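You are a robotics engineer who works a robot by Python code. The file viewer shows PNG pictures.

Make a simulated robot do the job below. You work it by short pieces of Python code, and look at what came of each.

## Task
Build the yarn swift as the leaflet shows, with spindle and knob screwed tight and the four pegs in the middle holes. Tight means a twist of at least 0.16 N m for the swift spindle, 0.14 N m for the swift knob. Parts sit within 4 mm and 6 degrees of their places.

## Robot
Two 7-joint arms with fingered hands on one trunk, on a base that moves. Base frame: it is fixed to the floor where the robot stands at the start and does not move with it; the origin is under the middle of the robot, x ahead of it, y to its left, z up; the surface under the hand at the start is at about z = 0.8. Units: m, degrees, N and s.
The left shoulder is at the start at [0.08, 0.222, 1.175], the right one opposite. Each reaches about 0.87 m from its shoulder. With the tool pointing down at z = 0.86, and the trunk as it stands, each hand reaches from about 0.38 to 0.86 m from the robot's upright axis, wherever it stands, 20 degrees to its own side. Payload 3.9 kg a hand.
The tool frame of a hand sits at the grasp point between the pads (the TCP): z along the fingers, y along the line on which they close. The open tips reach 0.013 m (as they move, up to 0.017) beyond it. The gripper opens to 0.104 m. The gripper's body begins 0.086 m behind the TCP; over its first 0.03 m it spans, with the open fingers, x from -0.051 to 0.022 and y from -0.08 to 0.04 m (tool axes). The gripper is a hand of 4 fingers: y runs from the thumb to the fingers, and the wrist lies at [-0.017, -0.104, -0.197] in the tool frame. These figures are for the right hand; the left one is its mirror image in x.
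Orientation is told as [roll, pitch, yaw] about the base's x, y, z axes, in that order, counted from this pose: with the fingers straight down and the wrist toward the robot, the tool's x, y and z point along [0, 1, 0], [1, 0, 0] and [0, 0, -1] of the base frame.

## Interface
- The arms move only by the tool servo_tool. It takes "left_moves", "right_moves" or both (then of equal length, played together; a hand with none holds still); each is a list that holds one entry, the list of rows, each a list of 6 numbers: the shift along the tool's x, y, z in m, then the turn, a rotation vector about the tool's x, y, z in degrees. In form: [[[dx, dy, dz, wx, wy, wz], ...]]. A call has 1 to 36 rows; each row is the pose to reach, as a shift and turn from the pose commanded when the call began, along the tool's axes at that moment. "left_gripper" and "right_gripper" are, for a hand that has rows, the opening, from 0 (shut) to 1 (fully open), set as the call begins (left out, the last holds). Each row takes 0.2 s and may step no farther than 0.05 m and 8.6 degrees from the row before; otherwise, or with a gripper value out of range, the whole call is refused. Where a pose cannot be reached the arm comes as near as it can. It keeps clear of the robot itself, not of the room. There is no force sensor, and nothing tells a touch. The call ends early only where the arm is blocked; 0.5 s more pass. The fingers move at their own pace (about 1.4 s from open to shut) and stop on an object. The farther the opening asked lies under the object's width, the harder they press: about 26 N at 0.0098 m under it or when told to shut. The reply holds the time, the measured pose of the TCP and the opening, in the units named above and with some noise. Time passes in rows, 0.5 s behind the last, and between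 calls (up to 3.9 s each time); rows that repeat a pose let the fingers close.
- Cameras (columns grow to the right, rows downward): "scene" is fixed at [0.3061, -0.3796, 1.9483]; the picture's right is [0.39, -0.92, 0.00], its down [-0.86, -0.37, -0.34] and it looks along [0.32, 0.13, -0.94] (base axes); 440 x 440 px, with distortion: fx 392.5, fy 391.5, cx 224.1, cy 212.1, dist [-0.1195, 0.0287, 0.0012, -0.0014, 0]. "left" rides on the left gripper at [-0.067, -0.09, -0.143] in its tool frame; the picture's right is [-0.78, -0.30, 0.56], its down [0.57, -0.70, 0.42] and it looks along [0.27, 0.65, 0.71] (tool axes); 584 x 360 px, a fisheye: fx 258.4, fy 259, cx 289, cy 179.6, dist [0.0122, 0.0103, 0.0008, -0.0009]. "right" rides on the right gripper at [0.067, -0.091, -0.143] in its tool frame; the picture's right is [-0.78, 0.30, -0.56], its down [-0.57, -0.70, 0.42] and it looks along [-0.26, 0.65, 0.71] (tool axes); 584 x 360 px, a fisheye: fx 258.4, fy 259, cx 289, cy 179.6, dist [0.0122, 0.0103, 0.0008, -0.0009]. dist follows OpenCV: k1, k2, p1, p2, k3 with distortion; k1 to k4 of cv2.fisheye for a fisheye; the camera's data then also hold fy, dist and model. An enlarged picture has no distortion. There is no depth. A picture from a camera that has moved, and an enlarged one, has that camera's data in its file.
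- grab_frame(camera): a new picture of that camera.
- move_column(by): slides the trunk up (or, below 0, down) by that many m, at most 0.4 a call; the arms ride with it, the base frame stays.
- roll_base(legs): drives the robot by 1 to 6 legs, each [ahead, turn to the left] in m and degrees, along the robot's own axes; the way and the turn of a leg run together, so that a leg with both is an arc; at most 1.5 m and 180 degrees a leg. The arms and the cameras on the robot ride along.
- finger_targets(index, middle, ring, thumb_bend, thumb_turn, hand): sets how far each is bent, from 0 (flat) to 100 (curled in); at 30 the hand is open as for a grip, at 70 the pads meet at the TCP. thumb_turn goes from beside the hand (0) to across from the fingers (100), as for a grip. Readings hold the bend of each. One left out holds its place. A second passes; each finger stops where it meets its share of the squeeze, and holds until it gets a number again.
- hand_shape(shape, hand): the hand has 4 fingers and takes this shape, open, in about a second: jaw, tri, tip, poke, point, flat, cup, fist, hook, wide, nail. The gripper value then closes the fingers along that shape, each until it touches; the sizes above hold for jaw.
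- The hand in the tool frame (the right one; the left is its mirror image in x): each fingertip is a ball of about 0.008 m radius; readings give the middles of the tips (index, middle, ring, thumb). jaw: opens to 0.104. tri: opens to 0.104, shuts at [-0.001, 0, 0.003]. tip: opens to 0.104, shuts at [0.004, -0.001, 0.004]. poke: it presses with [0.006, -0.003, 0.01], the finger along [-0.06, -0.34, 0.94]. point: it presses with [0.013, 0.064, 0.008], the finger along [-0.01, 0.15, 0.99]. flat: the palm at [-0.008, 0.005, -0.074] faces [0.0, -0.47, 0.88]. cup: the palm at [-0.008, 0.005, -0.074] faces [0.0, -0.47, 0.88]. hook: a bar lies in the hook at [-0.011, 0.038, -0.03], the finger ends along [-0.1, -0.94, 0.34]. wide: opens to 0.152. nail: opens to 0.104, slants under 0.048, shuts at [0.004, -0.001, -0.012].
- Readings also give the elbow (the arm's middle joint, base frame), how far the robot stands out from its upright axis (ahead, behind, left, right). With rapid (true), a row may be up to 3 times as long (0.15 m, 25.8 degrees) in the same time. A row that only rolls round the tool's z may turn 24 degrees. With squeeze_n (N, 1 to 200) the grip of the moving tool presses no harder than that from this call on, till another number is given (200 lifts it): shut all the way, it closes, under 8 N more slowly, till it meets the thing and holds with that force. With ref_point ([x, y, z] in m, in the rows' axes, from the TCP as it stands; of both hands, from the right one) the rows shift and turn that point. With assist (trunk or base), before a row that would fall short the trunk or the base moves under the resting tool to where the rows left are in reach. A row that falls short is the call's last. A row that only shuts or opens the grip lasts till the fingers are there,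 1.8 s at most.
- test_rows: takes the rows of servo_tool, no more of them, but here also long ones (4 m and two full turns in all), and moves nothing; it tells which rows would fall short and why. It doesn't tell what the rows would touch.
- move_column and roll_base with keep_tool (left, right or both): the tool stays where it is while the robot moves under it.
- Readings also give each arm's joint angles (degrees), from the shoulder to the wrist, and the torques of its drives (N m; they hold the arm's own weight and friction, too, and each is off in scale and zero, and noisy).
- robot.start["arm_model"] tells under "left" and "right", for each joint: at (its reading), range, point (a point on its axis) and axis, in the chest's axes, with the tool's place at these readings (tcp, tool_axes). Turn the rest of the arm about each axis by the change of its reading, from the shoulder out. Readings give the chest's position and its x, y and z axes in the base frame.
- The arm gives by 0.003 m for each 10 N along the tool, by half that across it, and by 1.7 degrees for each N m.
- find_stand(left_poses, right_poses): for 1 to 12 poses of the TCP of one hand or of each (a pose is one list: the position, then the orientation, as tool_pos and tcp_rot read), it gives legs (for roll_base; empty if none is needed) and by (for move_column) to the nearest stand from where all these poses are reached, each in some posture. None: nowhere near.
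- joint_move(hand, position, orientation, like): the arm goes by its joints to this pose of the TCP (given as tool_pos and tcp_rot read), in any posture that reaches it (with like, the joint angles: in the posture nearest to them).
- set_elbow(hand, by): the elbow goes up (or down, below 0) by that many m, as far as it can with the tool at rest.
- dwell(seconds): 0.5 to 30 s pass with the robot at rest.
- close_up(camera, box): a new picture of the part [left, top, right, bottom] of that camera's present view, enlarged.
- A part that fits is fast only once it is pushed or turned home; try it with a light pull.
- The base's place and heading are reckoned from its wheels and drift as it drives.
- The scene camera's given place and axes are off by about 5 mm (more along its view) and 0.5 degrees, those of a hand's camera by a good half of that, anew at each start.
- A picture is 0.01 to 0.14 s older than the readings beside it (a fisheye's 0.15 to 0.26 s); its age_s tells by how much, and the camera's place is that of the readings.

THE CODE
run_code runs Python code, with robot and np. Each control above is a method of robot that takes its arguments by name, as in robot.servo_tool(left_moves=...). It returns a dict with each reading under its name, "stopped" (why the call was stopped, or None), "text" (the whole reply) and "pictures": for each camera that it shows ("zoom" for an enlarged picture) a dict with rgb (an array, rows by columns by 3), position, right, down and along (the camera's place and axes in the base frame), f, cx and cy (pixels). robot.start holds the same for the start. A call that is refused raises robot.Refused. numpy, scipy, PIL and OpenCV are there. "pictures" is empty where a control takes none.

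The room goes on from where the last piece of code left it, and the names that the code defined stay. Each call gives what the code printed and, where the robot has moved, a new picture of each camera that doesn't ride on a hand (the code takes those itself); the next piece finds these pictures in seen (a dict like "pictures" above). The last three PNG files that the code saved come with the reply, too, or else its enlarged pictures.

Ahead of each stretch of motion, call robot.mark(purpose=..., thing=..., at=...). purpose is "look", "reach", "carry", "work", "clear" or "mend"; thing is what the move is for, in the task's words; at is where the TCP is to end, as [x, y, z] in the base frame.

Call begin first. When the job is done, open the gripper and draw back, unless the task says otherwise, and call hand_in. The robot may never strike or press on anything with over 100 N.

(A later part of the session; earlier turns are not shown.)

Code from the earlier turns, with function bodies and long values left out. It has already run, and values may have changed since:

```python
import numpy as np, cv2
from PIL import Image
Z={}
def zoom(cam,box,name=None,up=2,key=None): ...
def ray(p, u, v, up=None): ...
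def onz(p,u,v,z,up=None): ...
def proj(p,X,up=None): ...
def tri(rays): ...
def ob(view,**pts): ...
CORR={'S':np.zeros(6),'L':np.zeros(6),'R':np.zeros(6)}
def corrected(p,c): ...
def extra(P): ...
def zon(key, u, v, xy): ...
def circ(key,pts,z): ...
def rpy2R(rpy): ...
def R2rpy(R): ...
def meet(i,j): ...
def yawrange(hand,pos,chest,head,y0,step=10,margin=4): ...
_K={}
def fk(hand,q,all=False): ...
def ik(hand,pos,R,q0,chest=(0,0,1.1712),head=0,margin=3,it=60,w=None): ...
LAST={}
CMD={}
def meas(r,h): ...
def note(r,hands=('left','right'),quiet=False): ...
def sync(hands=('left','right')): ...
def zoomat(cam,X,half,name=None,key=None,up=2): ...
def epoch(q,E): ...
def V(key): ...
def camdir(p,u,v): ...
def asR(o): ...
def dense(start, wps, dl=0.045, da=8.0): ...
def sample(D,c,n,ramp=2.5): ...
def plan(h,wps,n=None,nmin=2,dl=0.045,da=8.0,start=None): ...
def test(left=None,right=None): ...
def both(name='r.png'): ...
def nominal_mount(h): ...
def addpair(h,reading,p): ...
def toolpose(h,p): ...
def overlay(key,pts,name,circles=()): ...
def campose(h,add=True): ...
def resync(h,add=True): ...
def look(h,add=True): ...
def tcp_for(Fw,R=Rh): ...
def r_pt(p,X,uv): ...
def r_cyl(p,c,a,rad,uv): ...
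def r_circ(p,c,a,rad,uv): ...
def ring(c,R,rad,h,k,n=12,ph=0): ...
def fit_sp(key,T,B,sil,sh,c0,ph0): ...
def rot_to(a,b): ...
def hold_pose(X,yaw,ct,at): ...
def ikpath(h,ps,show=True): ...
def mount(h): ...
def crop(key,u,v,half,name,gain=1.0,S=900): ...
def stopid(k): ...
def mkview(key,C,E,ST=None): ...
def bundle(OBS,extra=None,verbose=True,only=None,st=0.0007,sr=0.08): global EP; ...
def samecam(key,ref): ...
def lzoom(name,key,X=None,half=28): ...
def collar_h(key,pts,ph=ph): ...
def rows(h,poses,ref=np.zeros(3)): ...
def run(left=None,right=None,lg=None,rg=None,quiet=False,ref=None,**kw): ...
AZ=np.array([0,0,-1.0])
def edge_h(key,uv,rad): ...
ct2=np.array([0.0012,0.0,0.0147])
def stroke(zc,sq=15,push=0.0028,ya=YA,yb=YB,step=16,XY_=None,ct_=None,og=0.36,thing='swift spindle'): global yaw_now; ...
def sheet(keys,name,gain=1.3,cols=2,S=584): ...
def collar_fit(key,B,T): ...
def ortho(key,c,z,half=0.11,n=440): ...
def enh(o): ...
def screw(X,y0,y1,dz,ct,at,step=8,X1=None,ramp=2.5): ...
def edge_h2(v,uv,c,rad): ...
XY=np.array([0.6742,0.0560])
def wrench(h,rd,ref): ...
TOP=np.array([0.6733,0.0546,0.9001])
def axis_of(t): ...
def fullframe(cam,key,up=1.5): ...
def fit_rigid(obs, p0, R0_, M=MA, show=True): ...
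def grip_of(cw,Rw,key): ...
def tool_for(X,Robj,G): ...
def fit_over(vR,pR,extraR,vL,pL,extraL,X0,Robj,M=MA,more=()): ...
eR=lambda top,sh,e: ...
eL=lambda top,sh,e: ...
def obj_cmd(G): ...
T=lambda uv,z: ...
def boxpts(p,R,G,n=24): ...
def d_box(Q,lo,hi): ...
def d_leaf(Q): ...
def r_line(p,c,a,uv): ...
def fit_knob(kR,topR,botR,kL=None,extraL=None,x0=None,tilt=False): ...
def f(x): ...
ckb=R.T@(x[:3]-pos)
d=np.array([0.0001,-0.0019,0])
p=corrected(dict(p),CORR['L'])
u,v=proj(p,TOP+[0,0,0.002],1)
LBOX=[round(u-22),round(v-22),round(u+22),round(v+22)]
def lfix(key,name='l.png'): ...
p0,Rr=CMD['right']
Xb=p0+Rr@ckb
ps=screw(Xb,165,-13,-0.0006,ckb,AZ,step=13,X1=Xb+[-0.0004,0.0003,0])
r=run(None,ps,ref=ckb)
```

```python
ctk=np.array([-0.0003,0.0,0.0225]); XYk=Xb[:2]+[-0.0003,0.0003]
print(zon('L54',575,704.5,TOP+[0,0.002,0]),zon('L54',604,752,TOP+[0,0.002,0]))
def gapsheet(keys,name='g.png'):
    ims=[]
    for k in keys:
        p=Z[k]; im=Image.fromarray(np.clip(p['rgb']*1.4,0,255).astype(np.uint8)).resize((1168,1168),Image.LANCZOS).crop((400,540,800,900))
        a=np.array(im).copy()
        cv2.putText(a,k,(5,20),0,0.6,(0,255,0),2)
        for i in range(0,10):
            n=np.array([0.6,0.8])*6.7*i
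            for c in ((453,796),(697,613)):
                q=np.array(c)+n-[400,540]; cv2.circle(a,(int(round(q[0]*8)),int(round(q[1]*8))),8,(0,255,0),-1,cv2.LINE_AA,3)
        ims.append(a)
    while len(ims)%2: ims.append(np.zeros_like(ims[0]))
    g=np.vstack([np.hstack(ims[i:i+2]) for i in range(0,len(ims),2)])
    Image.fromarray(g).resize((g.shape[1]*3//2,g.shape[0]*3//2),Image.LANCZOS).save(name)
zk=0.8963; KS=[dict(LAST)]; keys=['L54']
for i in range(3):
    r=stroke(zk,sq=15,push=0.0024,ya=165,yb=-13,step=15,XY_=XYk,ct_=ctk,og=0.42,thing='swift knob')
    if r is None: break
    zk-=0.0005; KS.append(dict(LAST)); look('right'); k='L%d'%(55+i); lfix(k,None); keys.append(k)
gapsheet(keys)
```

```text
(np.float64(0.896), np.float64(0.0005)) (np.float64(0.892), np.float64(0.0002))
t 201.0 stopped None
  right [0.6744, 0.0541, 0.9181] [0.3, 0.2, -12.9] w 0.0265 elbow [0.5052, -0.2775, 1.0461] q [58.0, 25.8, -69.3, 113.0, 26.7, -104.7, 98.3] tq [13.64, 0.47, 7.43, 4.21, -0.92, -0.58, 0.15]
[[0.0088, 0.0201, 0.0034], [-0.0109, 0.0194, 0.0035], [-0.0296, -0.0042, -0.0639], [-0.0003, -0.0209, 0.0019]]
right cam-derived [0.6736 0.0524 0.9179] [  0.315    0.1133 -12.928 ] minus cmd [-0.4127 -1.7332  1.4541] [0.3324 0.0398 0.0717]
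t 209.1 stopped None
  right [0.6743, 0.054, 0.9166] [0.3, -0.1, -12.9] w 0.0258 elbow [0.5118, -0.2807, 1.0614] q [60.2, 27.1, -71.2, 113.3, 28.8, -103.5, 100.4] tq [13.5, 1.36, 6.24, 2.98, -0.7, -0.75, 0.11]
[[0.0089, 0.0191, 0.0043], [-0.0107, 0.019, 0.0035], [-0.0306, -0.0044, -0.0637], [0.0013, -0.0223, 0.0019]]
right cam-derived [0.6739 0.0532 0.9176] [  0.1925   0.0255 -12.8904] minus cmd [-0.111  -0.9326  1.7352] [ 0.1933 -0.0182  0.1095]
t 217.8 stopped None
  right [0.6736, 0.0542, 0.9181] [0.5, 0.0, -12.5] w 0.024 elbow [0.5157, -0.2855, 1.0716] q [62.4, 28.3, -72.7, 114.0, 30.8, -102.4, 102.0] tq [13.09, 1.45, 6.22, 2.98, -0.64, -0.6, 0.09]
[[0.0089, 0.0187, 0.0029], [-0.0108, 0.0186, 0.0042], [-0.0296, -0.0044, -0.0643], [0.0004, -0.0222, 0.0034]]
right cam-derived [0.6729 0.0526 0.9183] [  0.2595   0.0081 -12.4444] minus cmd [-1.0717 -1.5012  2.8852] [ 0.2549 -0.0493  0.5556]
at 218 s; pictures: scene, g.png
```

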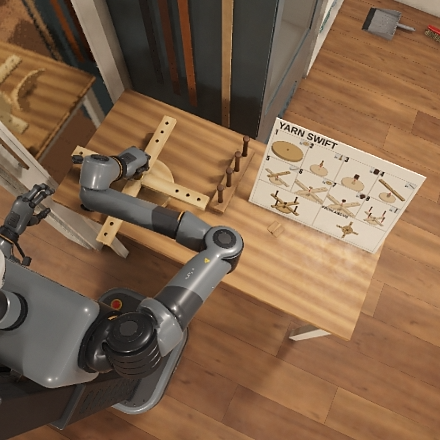

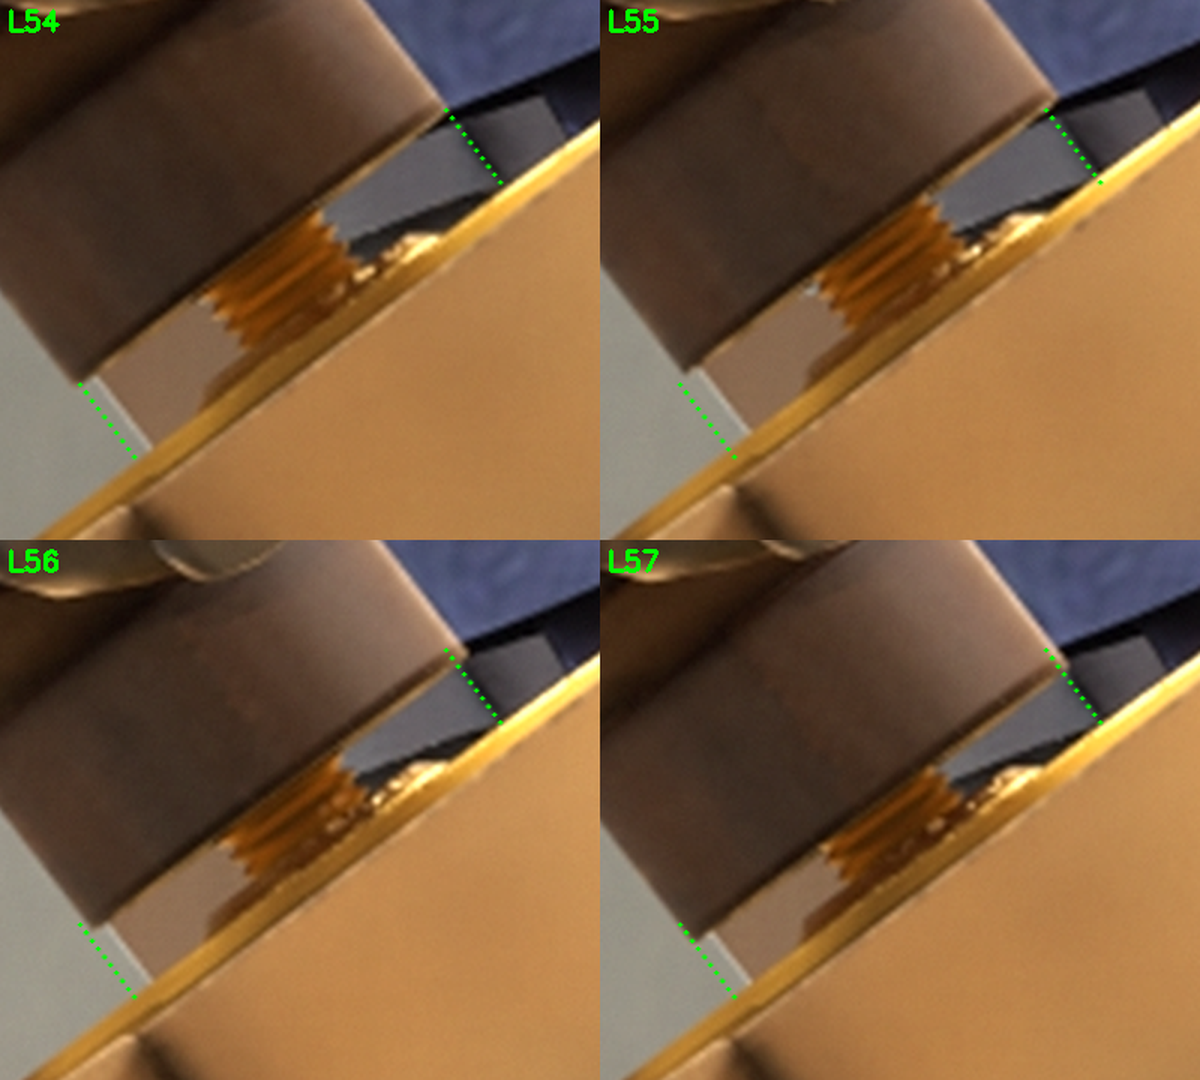

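```python
keys=[]
for i in range(4):
    r=stroke(zk,sq=15,push=0.0022,ya=165,yb=-13,step=15,XY_=XYk,ct_=ctk,og=0.42,thing='swift knob')
    if r is None: break
    zk-=0.00047; KS.append(dict(LAST)); pos,R=look('right'); k='L%d'%(58+i); lfix(k,None); keys.append(k)
    print('wrench',np.round(wrench('right',KS[-1],KS[1])[0],3))
    if R2rpy(R)[2]>-11.5: print('resistance'); break
gapsheet(keys)
```

```text
t 226.1 stopped None
  right [0.6737, 0.0546, 0.9156] [0.3, 0.1, -13.1] w 0.0258 elbow [0.521, -0.2872, 1.0782] q [64.5, 29.1, -74.2, 114.1, 33.1, -101.7, 104.2] tq [13.29, 1.92, 6.66, 3.2, -0.43, -0.57, 0.09]
[[0.0091, 0.0197, 0.0045], [-0.0109, 0.0194, 0.0049], [-0.0294, -0.0054, -0.0644], [-0.0006, -0.0211, 0.0023]]
right cam-derived [0.6732 0.0534 0.9171] [  0.3455   0.2167 -13.0773] minus cmd [-0.7692 -0.6916  1.9554] [ 0.3855  0.1332 -0.0779]
wrench [ 1.318 -0.507 -3.341  0.026  0.074  0.053]
t 234.6 stopped None
  right [0.6747, 0.0537, 0.9169] [0.3, 0.1, -12.9] w 0.0242 elbow [0.5282, -0.2854, 1.0982] q [67.4, 30.5, -76.7, 114.5, 35.4, -99.9, 106.2] tq [13.12, 0.59, 6.62, 3.15, -0.39, -0.13, 0.14]
[[0.0089, 0.0195, 0.0037], [-0.011, 0.0192, 0.0038], [-0.0308, -0.0043, -0.0633], [0.0, -0.0221, 0.0026]]
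right cam-derived [0.674  0.0522 0.9167] [  0.1595   0.0355 -12.7061] minus cmd [ 0.0199 -1.8696  2.0276] [ 0.1634 -0.0008  0.2938]
wrench [ 1.851  1.501 -4.356  0.013  0.079  0.057]
t 243.4 stopped None
  right [0.6739, 0.0539, 0.9155] [0.3, 0.0, -12.7] w 0.0222 elbow [0.5301, -0.287, 1.1094] q [70.0, 31.6, -78.6, 115.1, 37.4, -98.4, 108.1] tq [13.22, 1.34, 7.14, 2.97, -0.38, -0.15, 0.14]
[[0.0078, 0.0188, 0.0055], [-0.0116, 0.018, 0.0035], [-0.0291, -0.0039, -0.0654], [-0.0005, -0.0219, 0.0029]]
right cam-derived [0.6735 0.0535 0.9164] [  0.3337  -0.1906 -12.8719] minus cmd [-0.4779 -0.5848  2.2557] [ 0.2826 -0.2605  0.1287]
wrench [ 2.169  1.177 -4.048  0.037  0.132  0.064]
t 251.6 stopped None
  right [0.6735, 0.0546, 0.9142] [0.5, 0.0, -13.0] w 0.0259 elbow [0.5389, -0.2898, 1.1481] q [78.0, 33.9, -85.4, 116.0, 43.2, -93.4, 113.9] tq [14.33, 2.23, 7.46, 1.61, -0.71, -0.05, 0.19]
[[0.0093, 0.0199, 0.0043], [-0.0112, 0.0193, 0.0038], [-0.0298, -0.0043, -0.0641], [-0.0004, -0.0222, 0.0017]]
right cam-derived [0.6737 0.0521 0.9155] [  0.4285  -0.1569 -13.0045] minus cmd [-0.303  -2.0067  1.7626] [ 0.3822 -0.2493 -0.0039]
wrench [ 5.294  1.78  -4.695  0.038  0.193  0.084]
at 252 s; pictures: scene, g.png
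```

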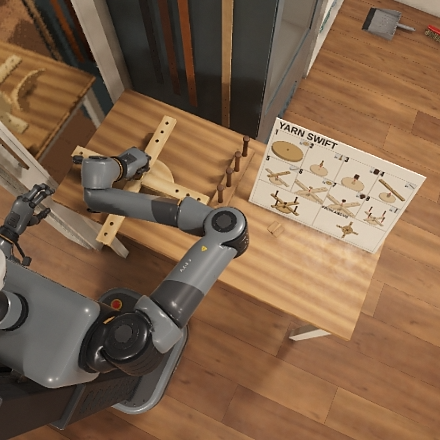

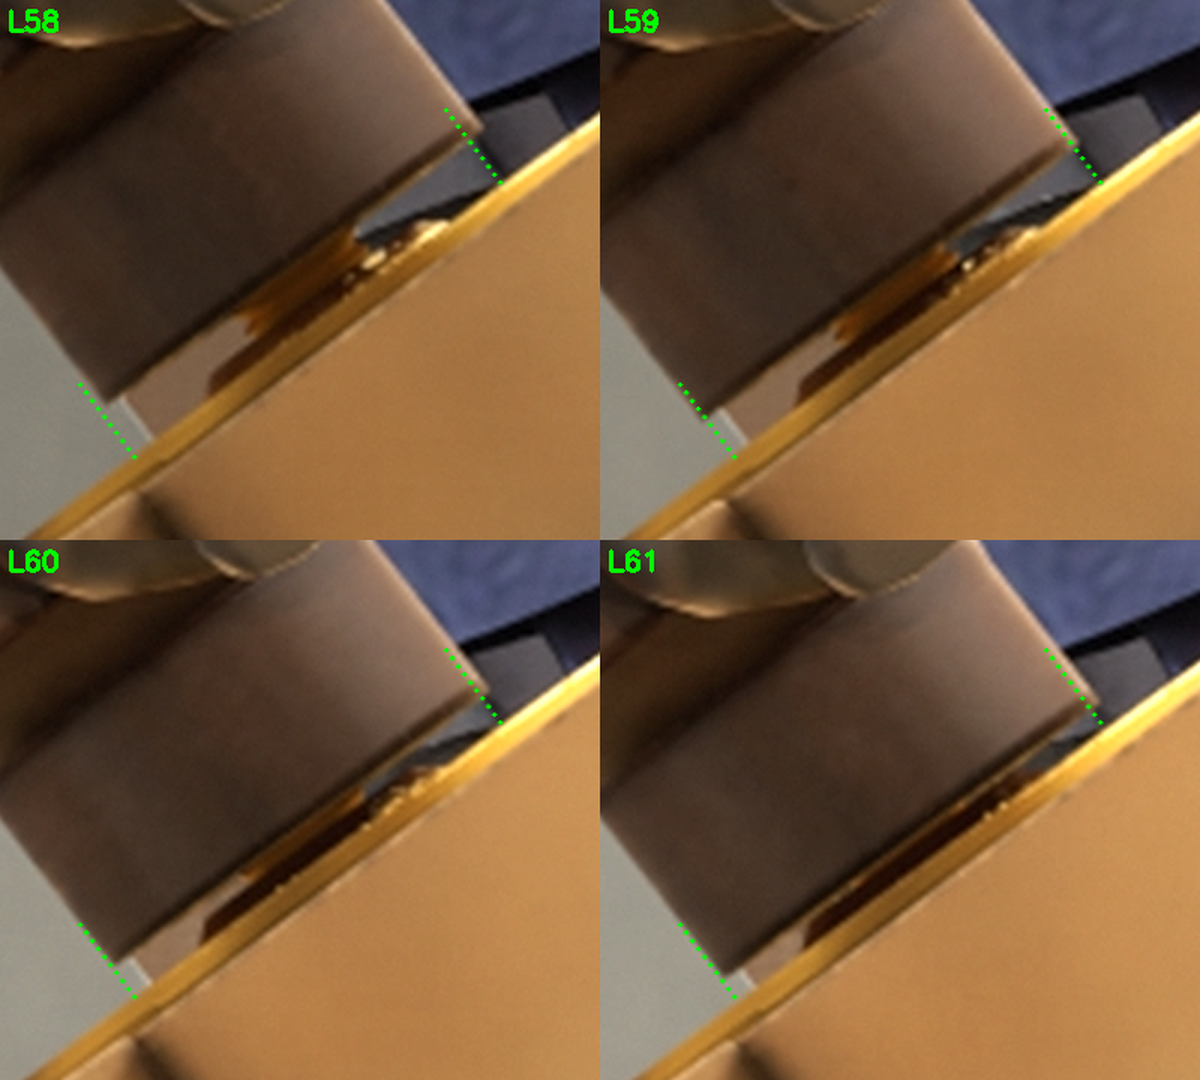

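```python
r=stroke(zk,sq=22,push=0.003,ya=165,yb=25,step=14,XY_=XYk,ct_=ctk,og=0.42,thing='swift knob')
KS.append(dict(LAST)); pos,R=look('right'); lfix('L62',None); gapsheet(['L61','L62'])
RBOX=[215,120,325,230]
p=robot.grab_frame(camera='right')['pictures']['right']; p=corrected(dict(p),CORR['R']); u,v=proj(p,pos+R@np.array([0,0,0.004]),1); print(u,v)
RBOX=[round(u-45),round(v-45),round(u+45),round(v+45)]
zoom('right',RBOX,'r.png',key='R62')
zoomat('scene',TOP-[0,0,0.06],48,'s.png','S62')
```

```text
t 260.3 stopped None
  right [0.6742, 0.0513, 0.9116] [0.0, 0.0, 25.1] w 0.0001 elbow [0.5225, -0.3441, 1.1839] q [80.6, 46.9, -91.4, 121.3, 40.4, -61.6, 82.7] tq [14.21, 1.31, 7.81, 2.53, -0.87, 0.59, 0.29]
[[0.0075, 0.0062, 0.0037], [-0.0107, 0.0048, 0.0037], [-0.0305, -0.0062, -0.0531], [-0.0014, -0.0032, 0.002]]
right cam-derived [0.6763 0.0509 0.9139] [ 0.1375 -0.0651 25.1115] minus cmd [ 2.5124 -3.1516  1.5231] [ 0.1521 -0.0007  0.1115]
285.0158297844609 236.98796001199617
at 260 s; pictures: scene, g.png, r.png, s.png
```

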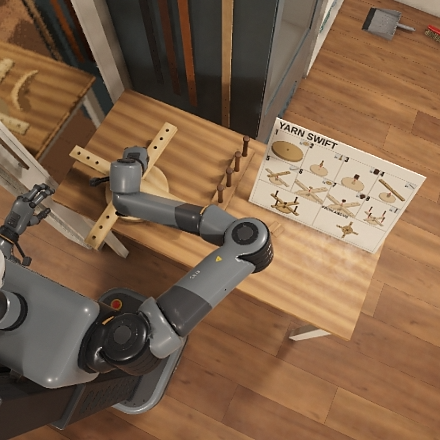

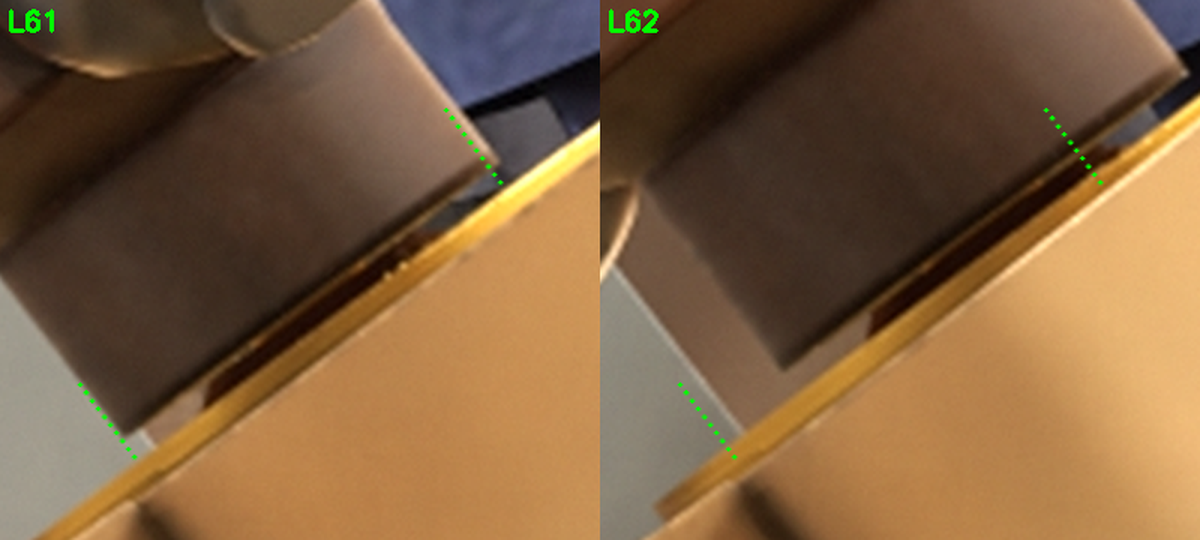

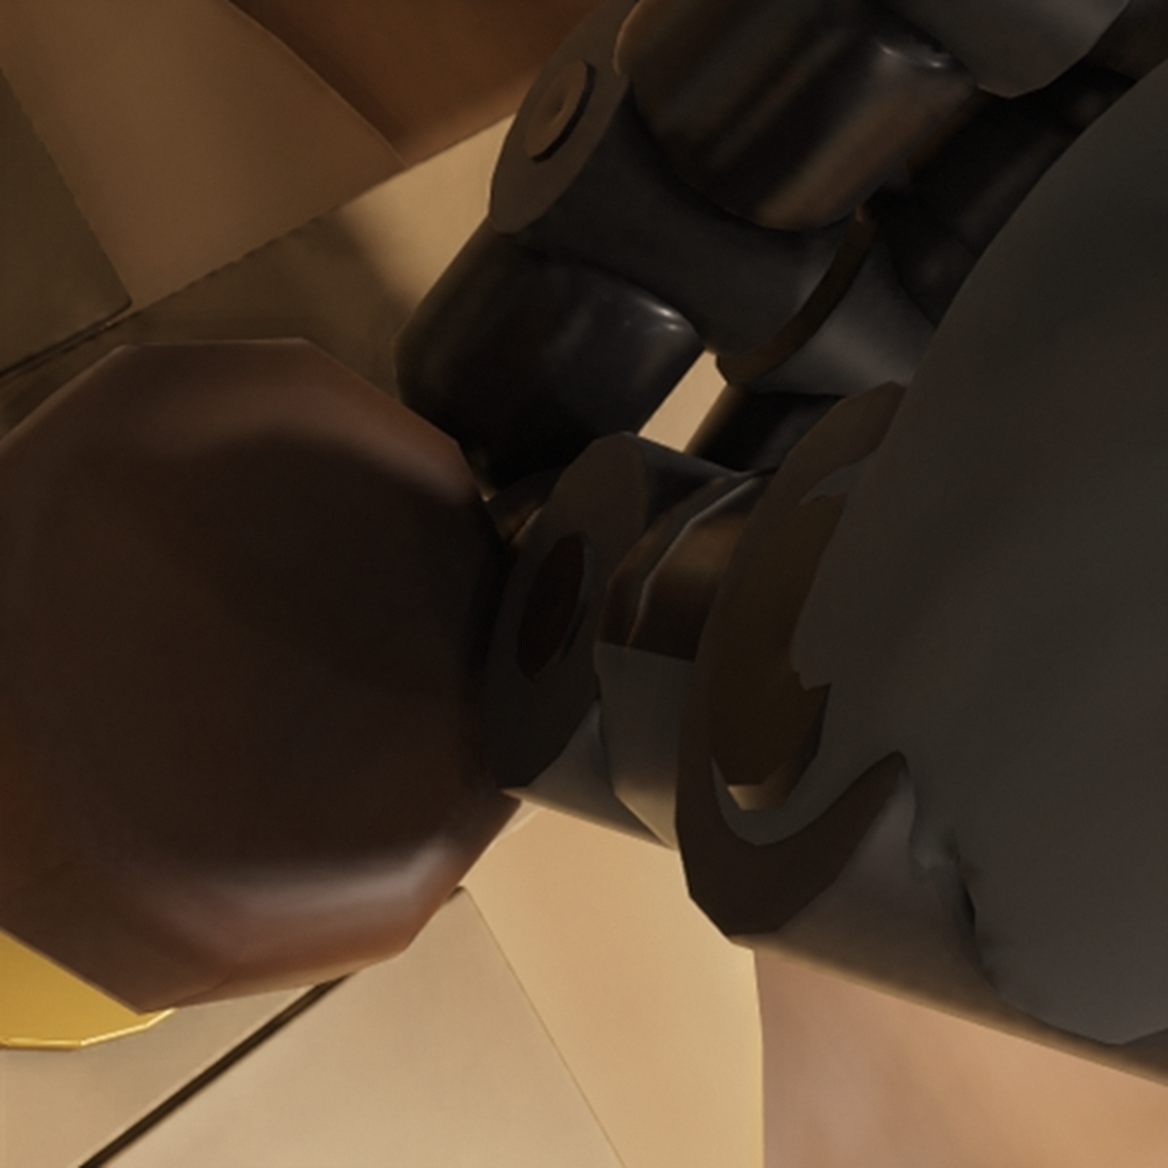

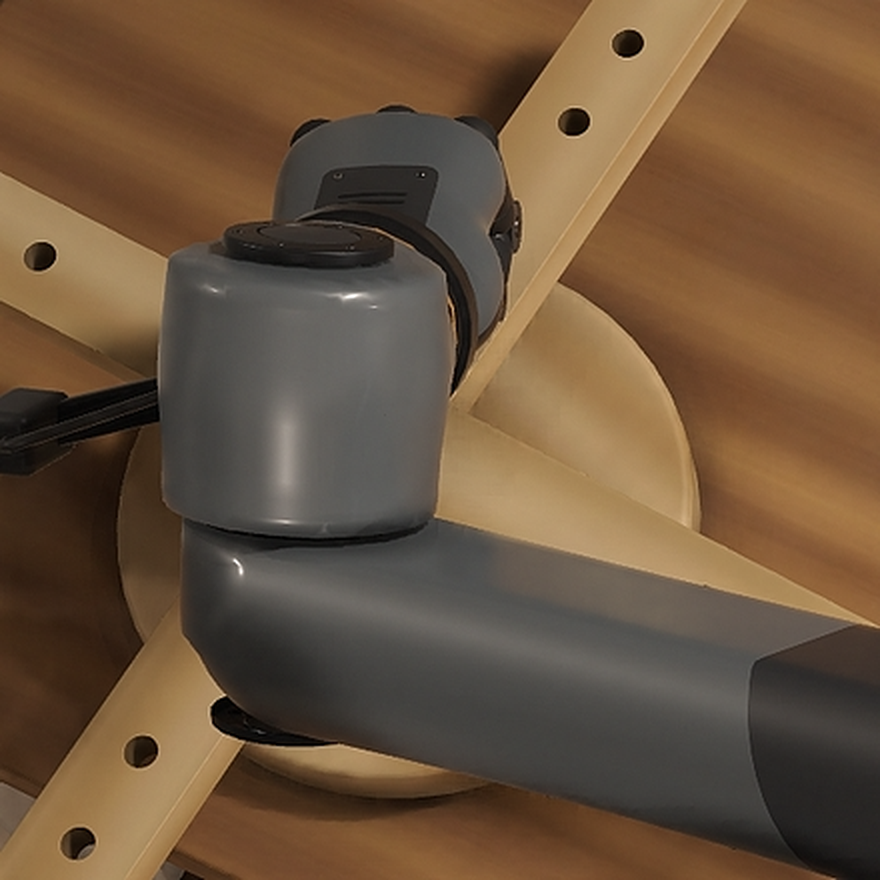

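```python
p=robot.grab_frame(camera='right')['pictures']['right']
zoom('right',[RBOX[0]-40,RBOX[1]-5,RBOX[2]-20,RBOX[3]+15],'r.png',key='R63')
zoomat('left',TOP+[0,0,0.006],32,'l.png','L63')
zoomat('scene',TOP,85,'s.png','S63')
```

```text
at 260 s; pictures: r.png, l.png, s.png
```

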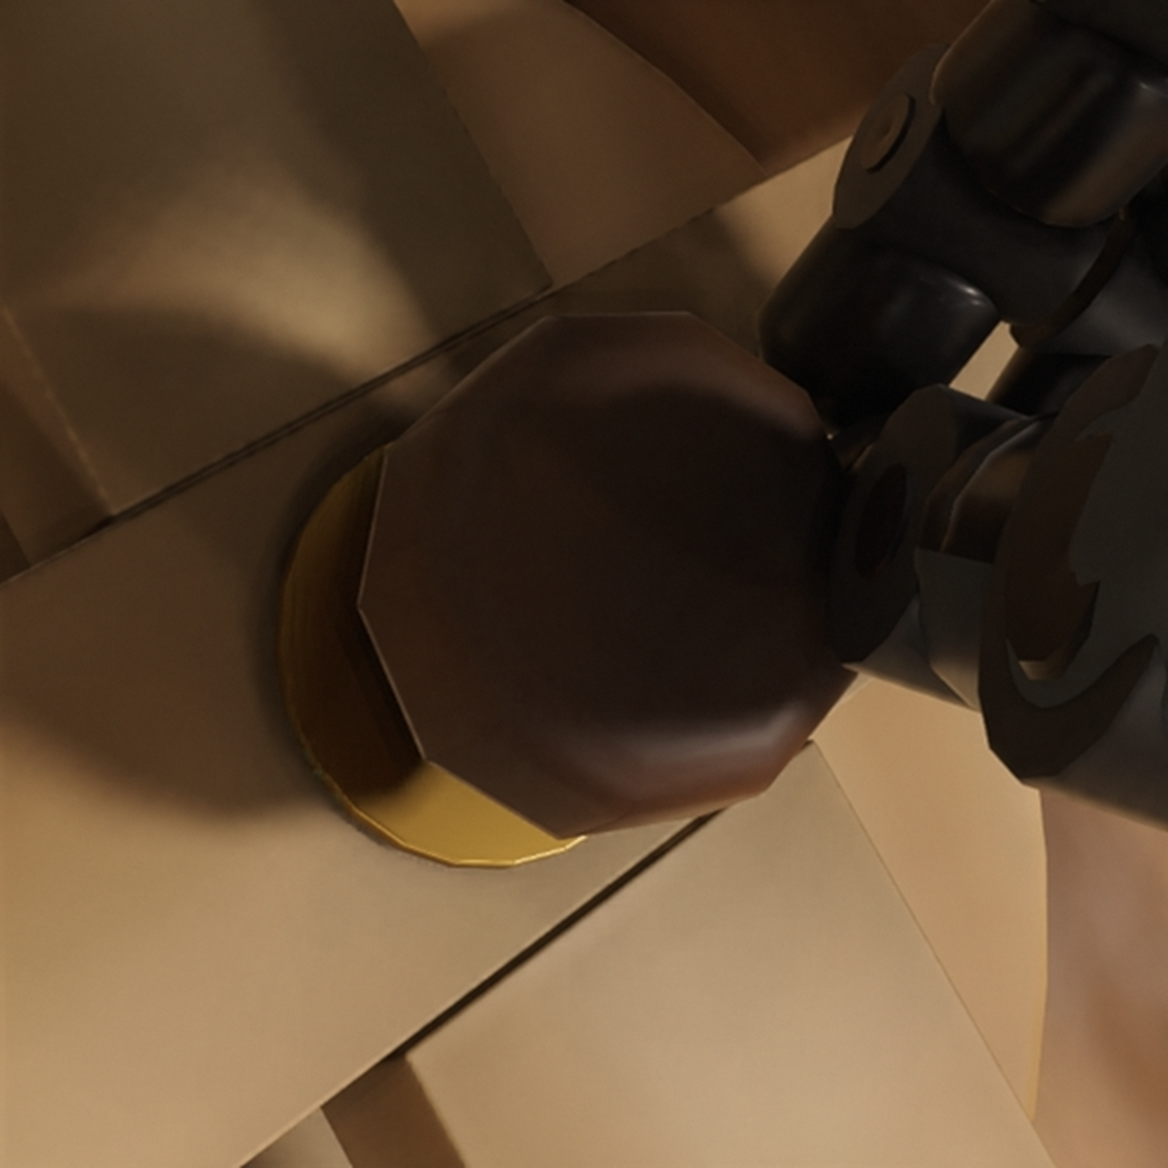

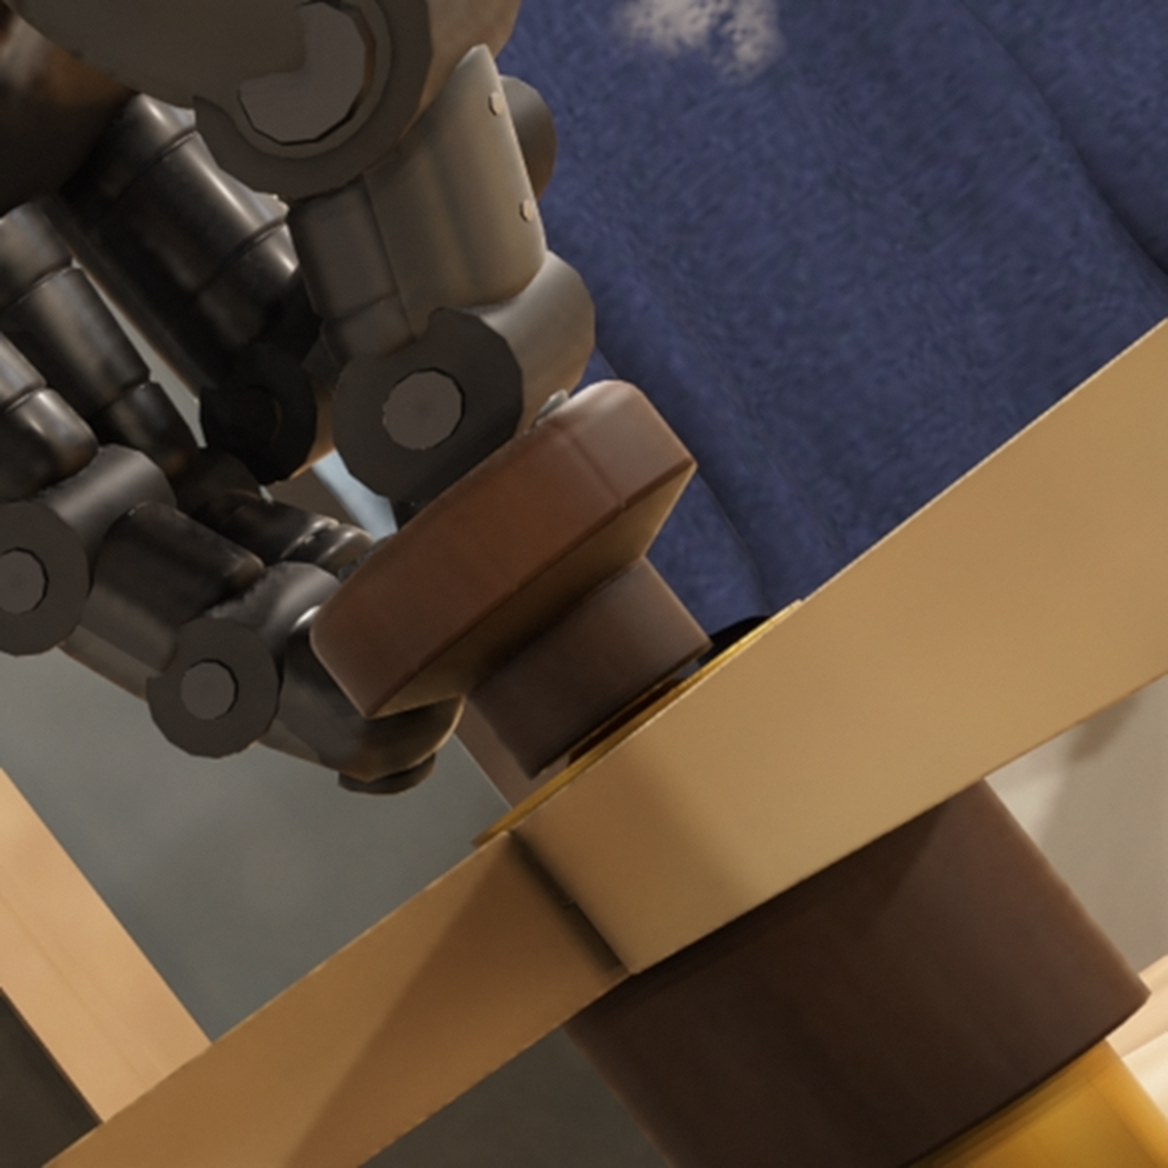

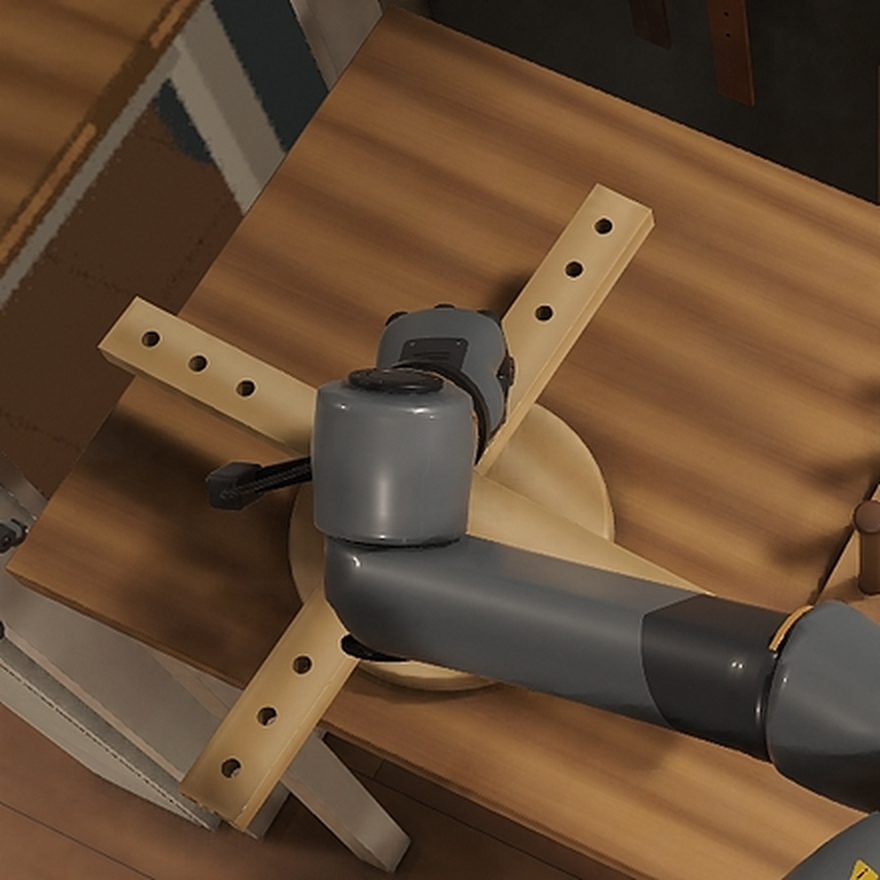

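```python
vR=V('R63'); vS=V('S63')
ex=lambda c,a: r_pt(V('L63'),c-a*0.0195,(621,712))
c,a,ct_,at_=fit_knob('R63',[(545,317),(690,312),(806,392)],[(385,450),(358,607),(425,757),(563,838)],extraL=ex,x0=np.array([0.66,0.06,0.91]))
print('washer',circ('R63',[(283,610),(285,690),(320,770),(370,820),(450,860),(520,862)],0.8901))
H=[onz(vS,*q,0.8885) for q in [(574,269),(198,363),(267,716)]]
print(H,(H[0]+H[2])/2,np.degrees(np.arctan2(*(H[0]-H[2])[1::-1])))
print('gap',zon('L63',621,712,c+[0,0.002,0]),zon('L63',637,727,c+[0,0.002,0]))
KN=c.copy()
print(LAST["right joints allow a turn about the tool's z of"],_K['right'][7])
crop('L63',625,715,110,'c1.png',gain=2.0)
```

```text
res [-0.7 -0.4  0.4  0.6  0.1 -0.3 -0.1 -0.  -0.1 -0.  -0.  -0.   0.4  1.2
  0.4]
head centre [0.6515 0.0598 0.9122] tilt [-0.0029 -0.0041] dl [0.6407 1.8382 0.6181] in tool [ 0.0186 -0.0188  0.0018] [ 0.0024  0.0011 -1.    ]
washer (array([0.6519, 0.0596]), np.float64(0.015748318044527112), np.float64(8.583170350573876e-05))
[array([0.8154, 0.0463, 0.8885]), array([0.6664, 0.227 , 0.8885]), array([0.4853, 0.0771, 0.8885])] [0.6504 0.0617 0.8885] -5.320103367015016
gap (np.float64(0.8933), np.float64(0.0002)) (np.float64(0.8911), np.float64(0.0001))
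[110.0, -50.0] [[ -66.  170.]
 [ -23.  147.]
 [-147.  147.]
 [   2.  144.]
 [-164.  164.]
 [-115.  115.]
 [-172.  172.]]
at 260 s; pictures: c1.png
```

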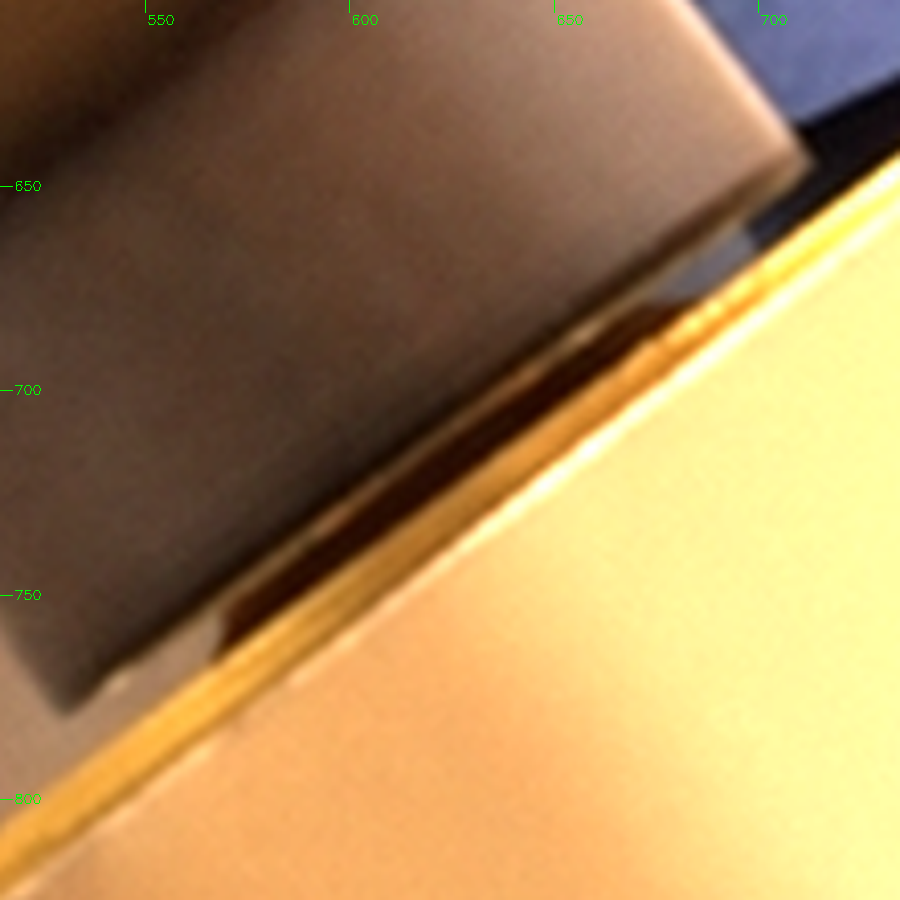

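```python
p0,Rr=CMD['right']
away=-(np.r_[KN[:2],0]-np.r_[p0[:2],0]); away/=np.linalg.norm(away)
XYk=KN[:2]+[0.0005,0.0012]; zk=0.8918
pg,Rg=hold_pose(np.r_[XYk,zk],45,ctk,AZ)
up=[(p0+away*0.005+[0,0,0.006],Rr),(p0+away*0.006+[0,0,0.018],asR(27)),(p0+away*0.003+[0,0,0.028],asR(31))]
robot.mark(purpose='mend',thing='swift knob',at=[float(x) for x in pg])
r=run(None,up,quiet=True)
ps=[(p0*0.7+pg*0.3+[0,0,0.029],asR(35)),(p0*0.3+pg*0.7+[0,0,0.028],asR(40)),(pg+[0,0,0.026],asR(44)),(pg+[0,0,0.02],Rg),(pg+[0,0,0.011],Rg),(pg+[0,0,0.003],Rg),(pg,Rg),(pg,Rg)]
r=run(None,ps,rg=0.46); yaw_now=45; look('right')
zoom('right',RBOX,'r.png',key='R64')
zoomat('left',KN,32,'l.png','L64')
```

```text
t 263.2 stopped None
  right [0.6516, 0.061, 0.9147] [-0.1, -0.1, 45.0] w 0.0456 elbow [0.5112, -0.3613, 1.1893] q [81.1, 50.5, -91.7, 123.8, 45.1, -49.3, 63.7] tq [14.7, 2.78, 8.47, 1.29, -1.12, 0.49, 0.25]
right cam-derived [0.6514 0.06   0.915 ] [-0.0665 -0.101  45.0308] minus cmd [-0.3321 -1.2311  0.7386] [ 0.0244 -0.1185  0.0308]
at 263 s; pictures: scene, r.png, l.png
```

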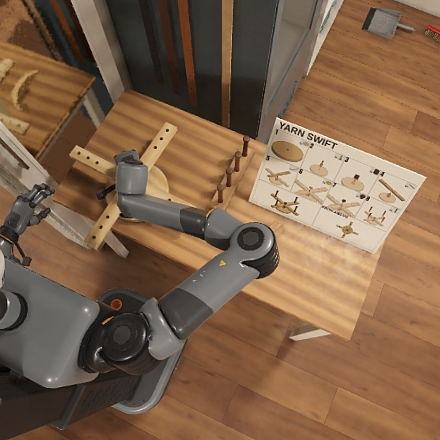

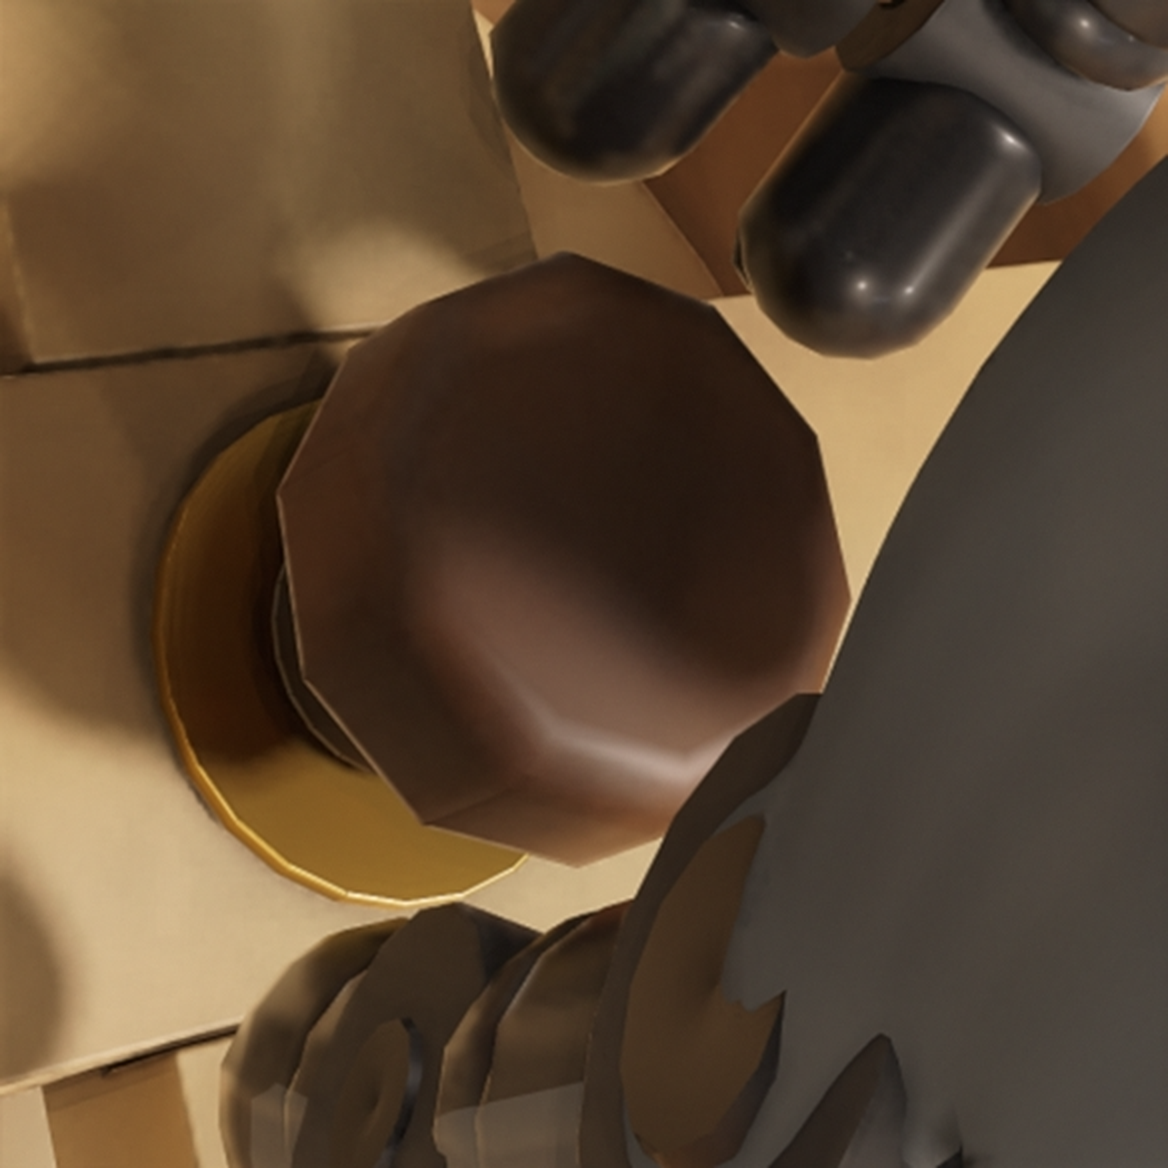

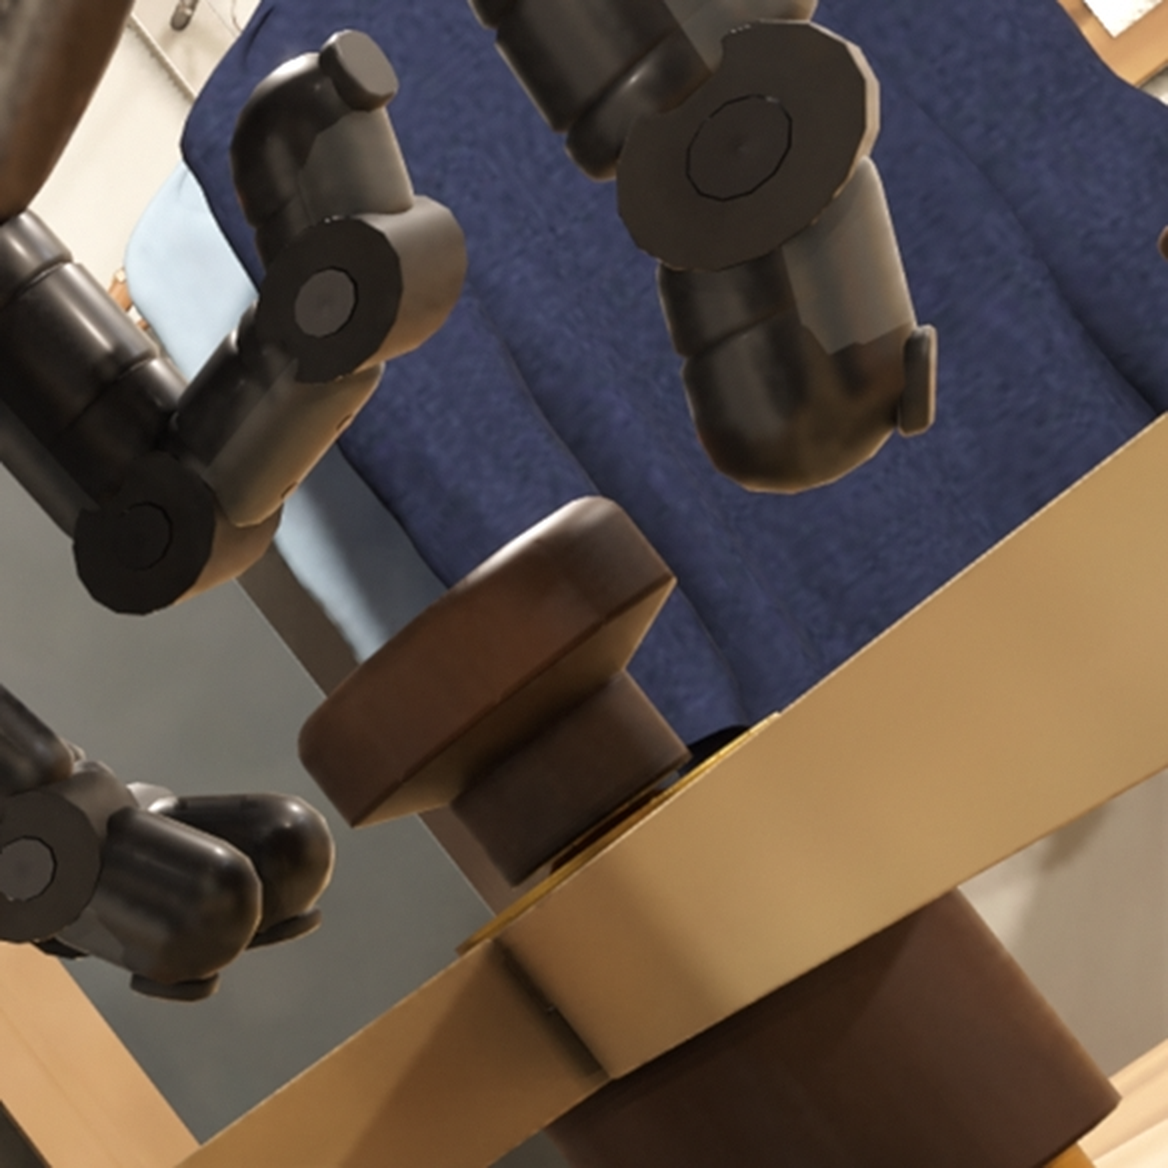

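```python
t64=[(415,305),(565,252),(713,306),(817,435),(850,598)]; b64=[(352,349),(278,498),(303,680),(422,823),(578,867)]
c,a,ct_,at_=fit_knob('R64',t64,b64,x0=KN)
def vaz(key,tp,bp,c):
    v=V(key); az=[np.degrees(np.arctan2(*(onz(v,*q,c[2]+s*0.0046)[:2]-c[:2])[::-1])) for s,l in((1,tp),(-1,bp)) for q in l]
    m=np.degrees(np.angle(np.mean(np.exp(1j*np.radians(az)*10))))/10; return round(m,2),np.round((np.array(az)-m+18)%36-18,1)
print('vertex az',vaz('R64',t64,b64,c))
A_,B_=onz(V('R64'),30,371,0.8885),onz(V('R64'),370,333,0.8885); print('cross az',np.degrees(np.arctan2(*(B_-A_)[1::-1])))
p0,Rr=CMD['right']
Xc=np.r_[XYk,zk]+Rr@np.array([ct_[0]+0.0005,ct_[1]+0.0003,0])
print(Xc)
robot.mark(purpose='work',thing='swift knob',at=[float(x) for x in p0])
r=run(None,[hold_pose(Xc,45,ctk,AZ),hold_pose(Xc,45,ctk,AZ),hold_pose(Xc-[0,0,0.0015],45,ctk,AZ),hold_pose(Xc-[0,0,0.003],45,ctk,AZ)],rg=0,ref=ctk,squeeze_n=26)
B0=dict(LAST); print(r['right_fingertips'])
Xp=Xc-[0,0,0.003]
r=run(None,[hold_pose(Xp,y,ctk,AZ) for y in (43,40,37,34,32,31)],ref=ctk); yaw_now=31
B1=dict(LAST); print(r['right_fingertips']); look('right'); print(wrench('right',B1,B0))
zoom('right',RBOX,'r.png',key='R65')
zoomat('scene',KN,85,'s.png','S65')
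```

```text
res [ 2.4 -1.4  0.1  1.1 -0.3 -0.4 -0.2  0.5 -0.5  0.1 -0.1  0.1  0.   0.
  0. ]
head centre [0.6499 0.0604 0.9115] tilt [-0.0124  0.0101] dl [0. 0. 0.] in tool [ 0.0013 -0.0008  0.0035] [-0.0009  0.0017 -1.    ]
vertex az (np.float64(7.43), array([ 3.1, -0.6, -1.9, -0.4,  1.5, -1.1,  0.5, -0.2, -0.4, -0.4]))
cross az -5.258207798191799
[0.6503 0.0619 0.8918]
t 264.5 stopped None
  right [0.651, 0.062, 0.9132] [-0.1, -0.1, 45.0] w 0.0256 elbow [0.5132, -0.3576, 1.1897] q [80.7, 50.2, -91.8, 123.8, 44.4, -49.5, 64.1] tq [13.56, 3.54, 7.07, 1.82, -0.7, 0.07, 0.15]
[[0.008, 0.0194, 0.0041], [-0.0112, 0.0197, 0.0027], [-0.0298, -0.0062, -0.0556], [0.0, -0.0231, 0.0027]]
t 266.2 stopped None
  right [0.6487, 0.064, 0.9128] [0.3, -0.3, 31.7] w 0.0202 elbow [0.5194, -0.3452, 1.1811] q [80.4, 47.5, -91.5, 124.7, 39.6, -59.6, 79.4] tq [12.17, 5.15, 5.41, 0.99, -0.1, -0.99, 0.27]
[[0.009, 0.017, 0.0039], [-0.011, 0.0204, 0.0042], [-0.0302, -0.0038, -0.0643], [-0.0047, -0.022, 0.0015]]
right cam-derived [0.6483 0.0634 0.9141] [ 0.2101 -0.2509 31.6939] minus cmd [-1.9003  1.1732  2.7551] [ 0.3099 -0.105   0.6944]
(array([-0.5624, -4.1213, -1.5362, -0.0139,  0.0013, -0.3656]), array([0.9231, 0.9161, 1.0976, 0.0964, 0.0928, 0.0652]), array([-1.39,  1.61, -1.66, -0.83,  0.6 , -1.06,  0.12]), array([-0.007 ,  0.0367,  0.0103,  0.5128,  0.3219, -0.7958]))
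at 266 s; pictures: scene, r.png, s.png
```

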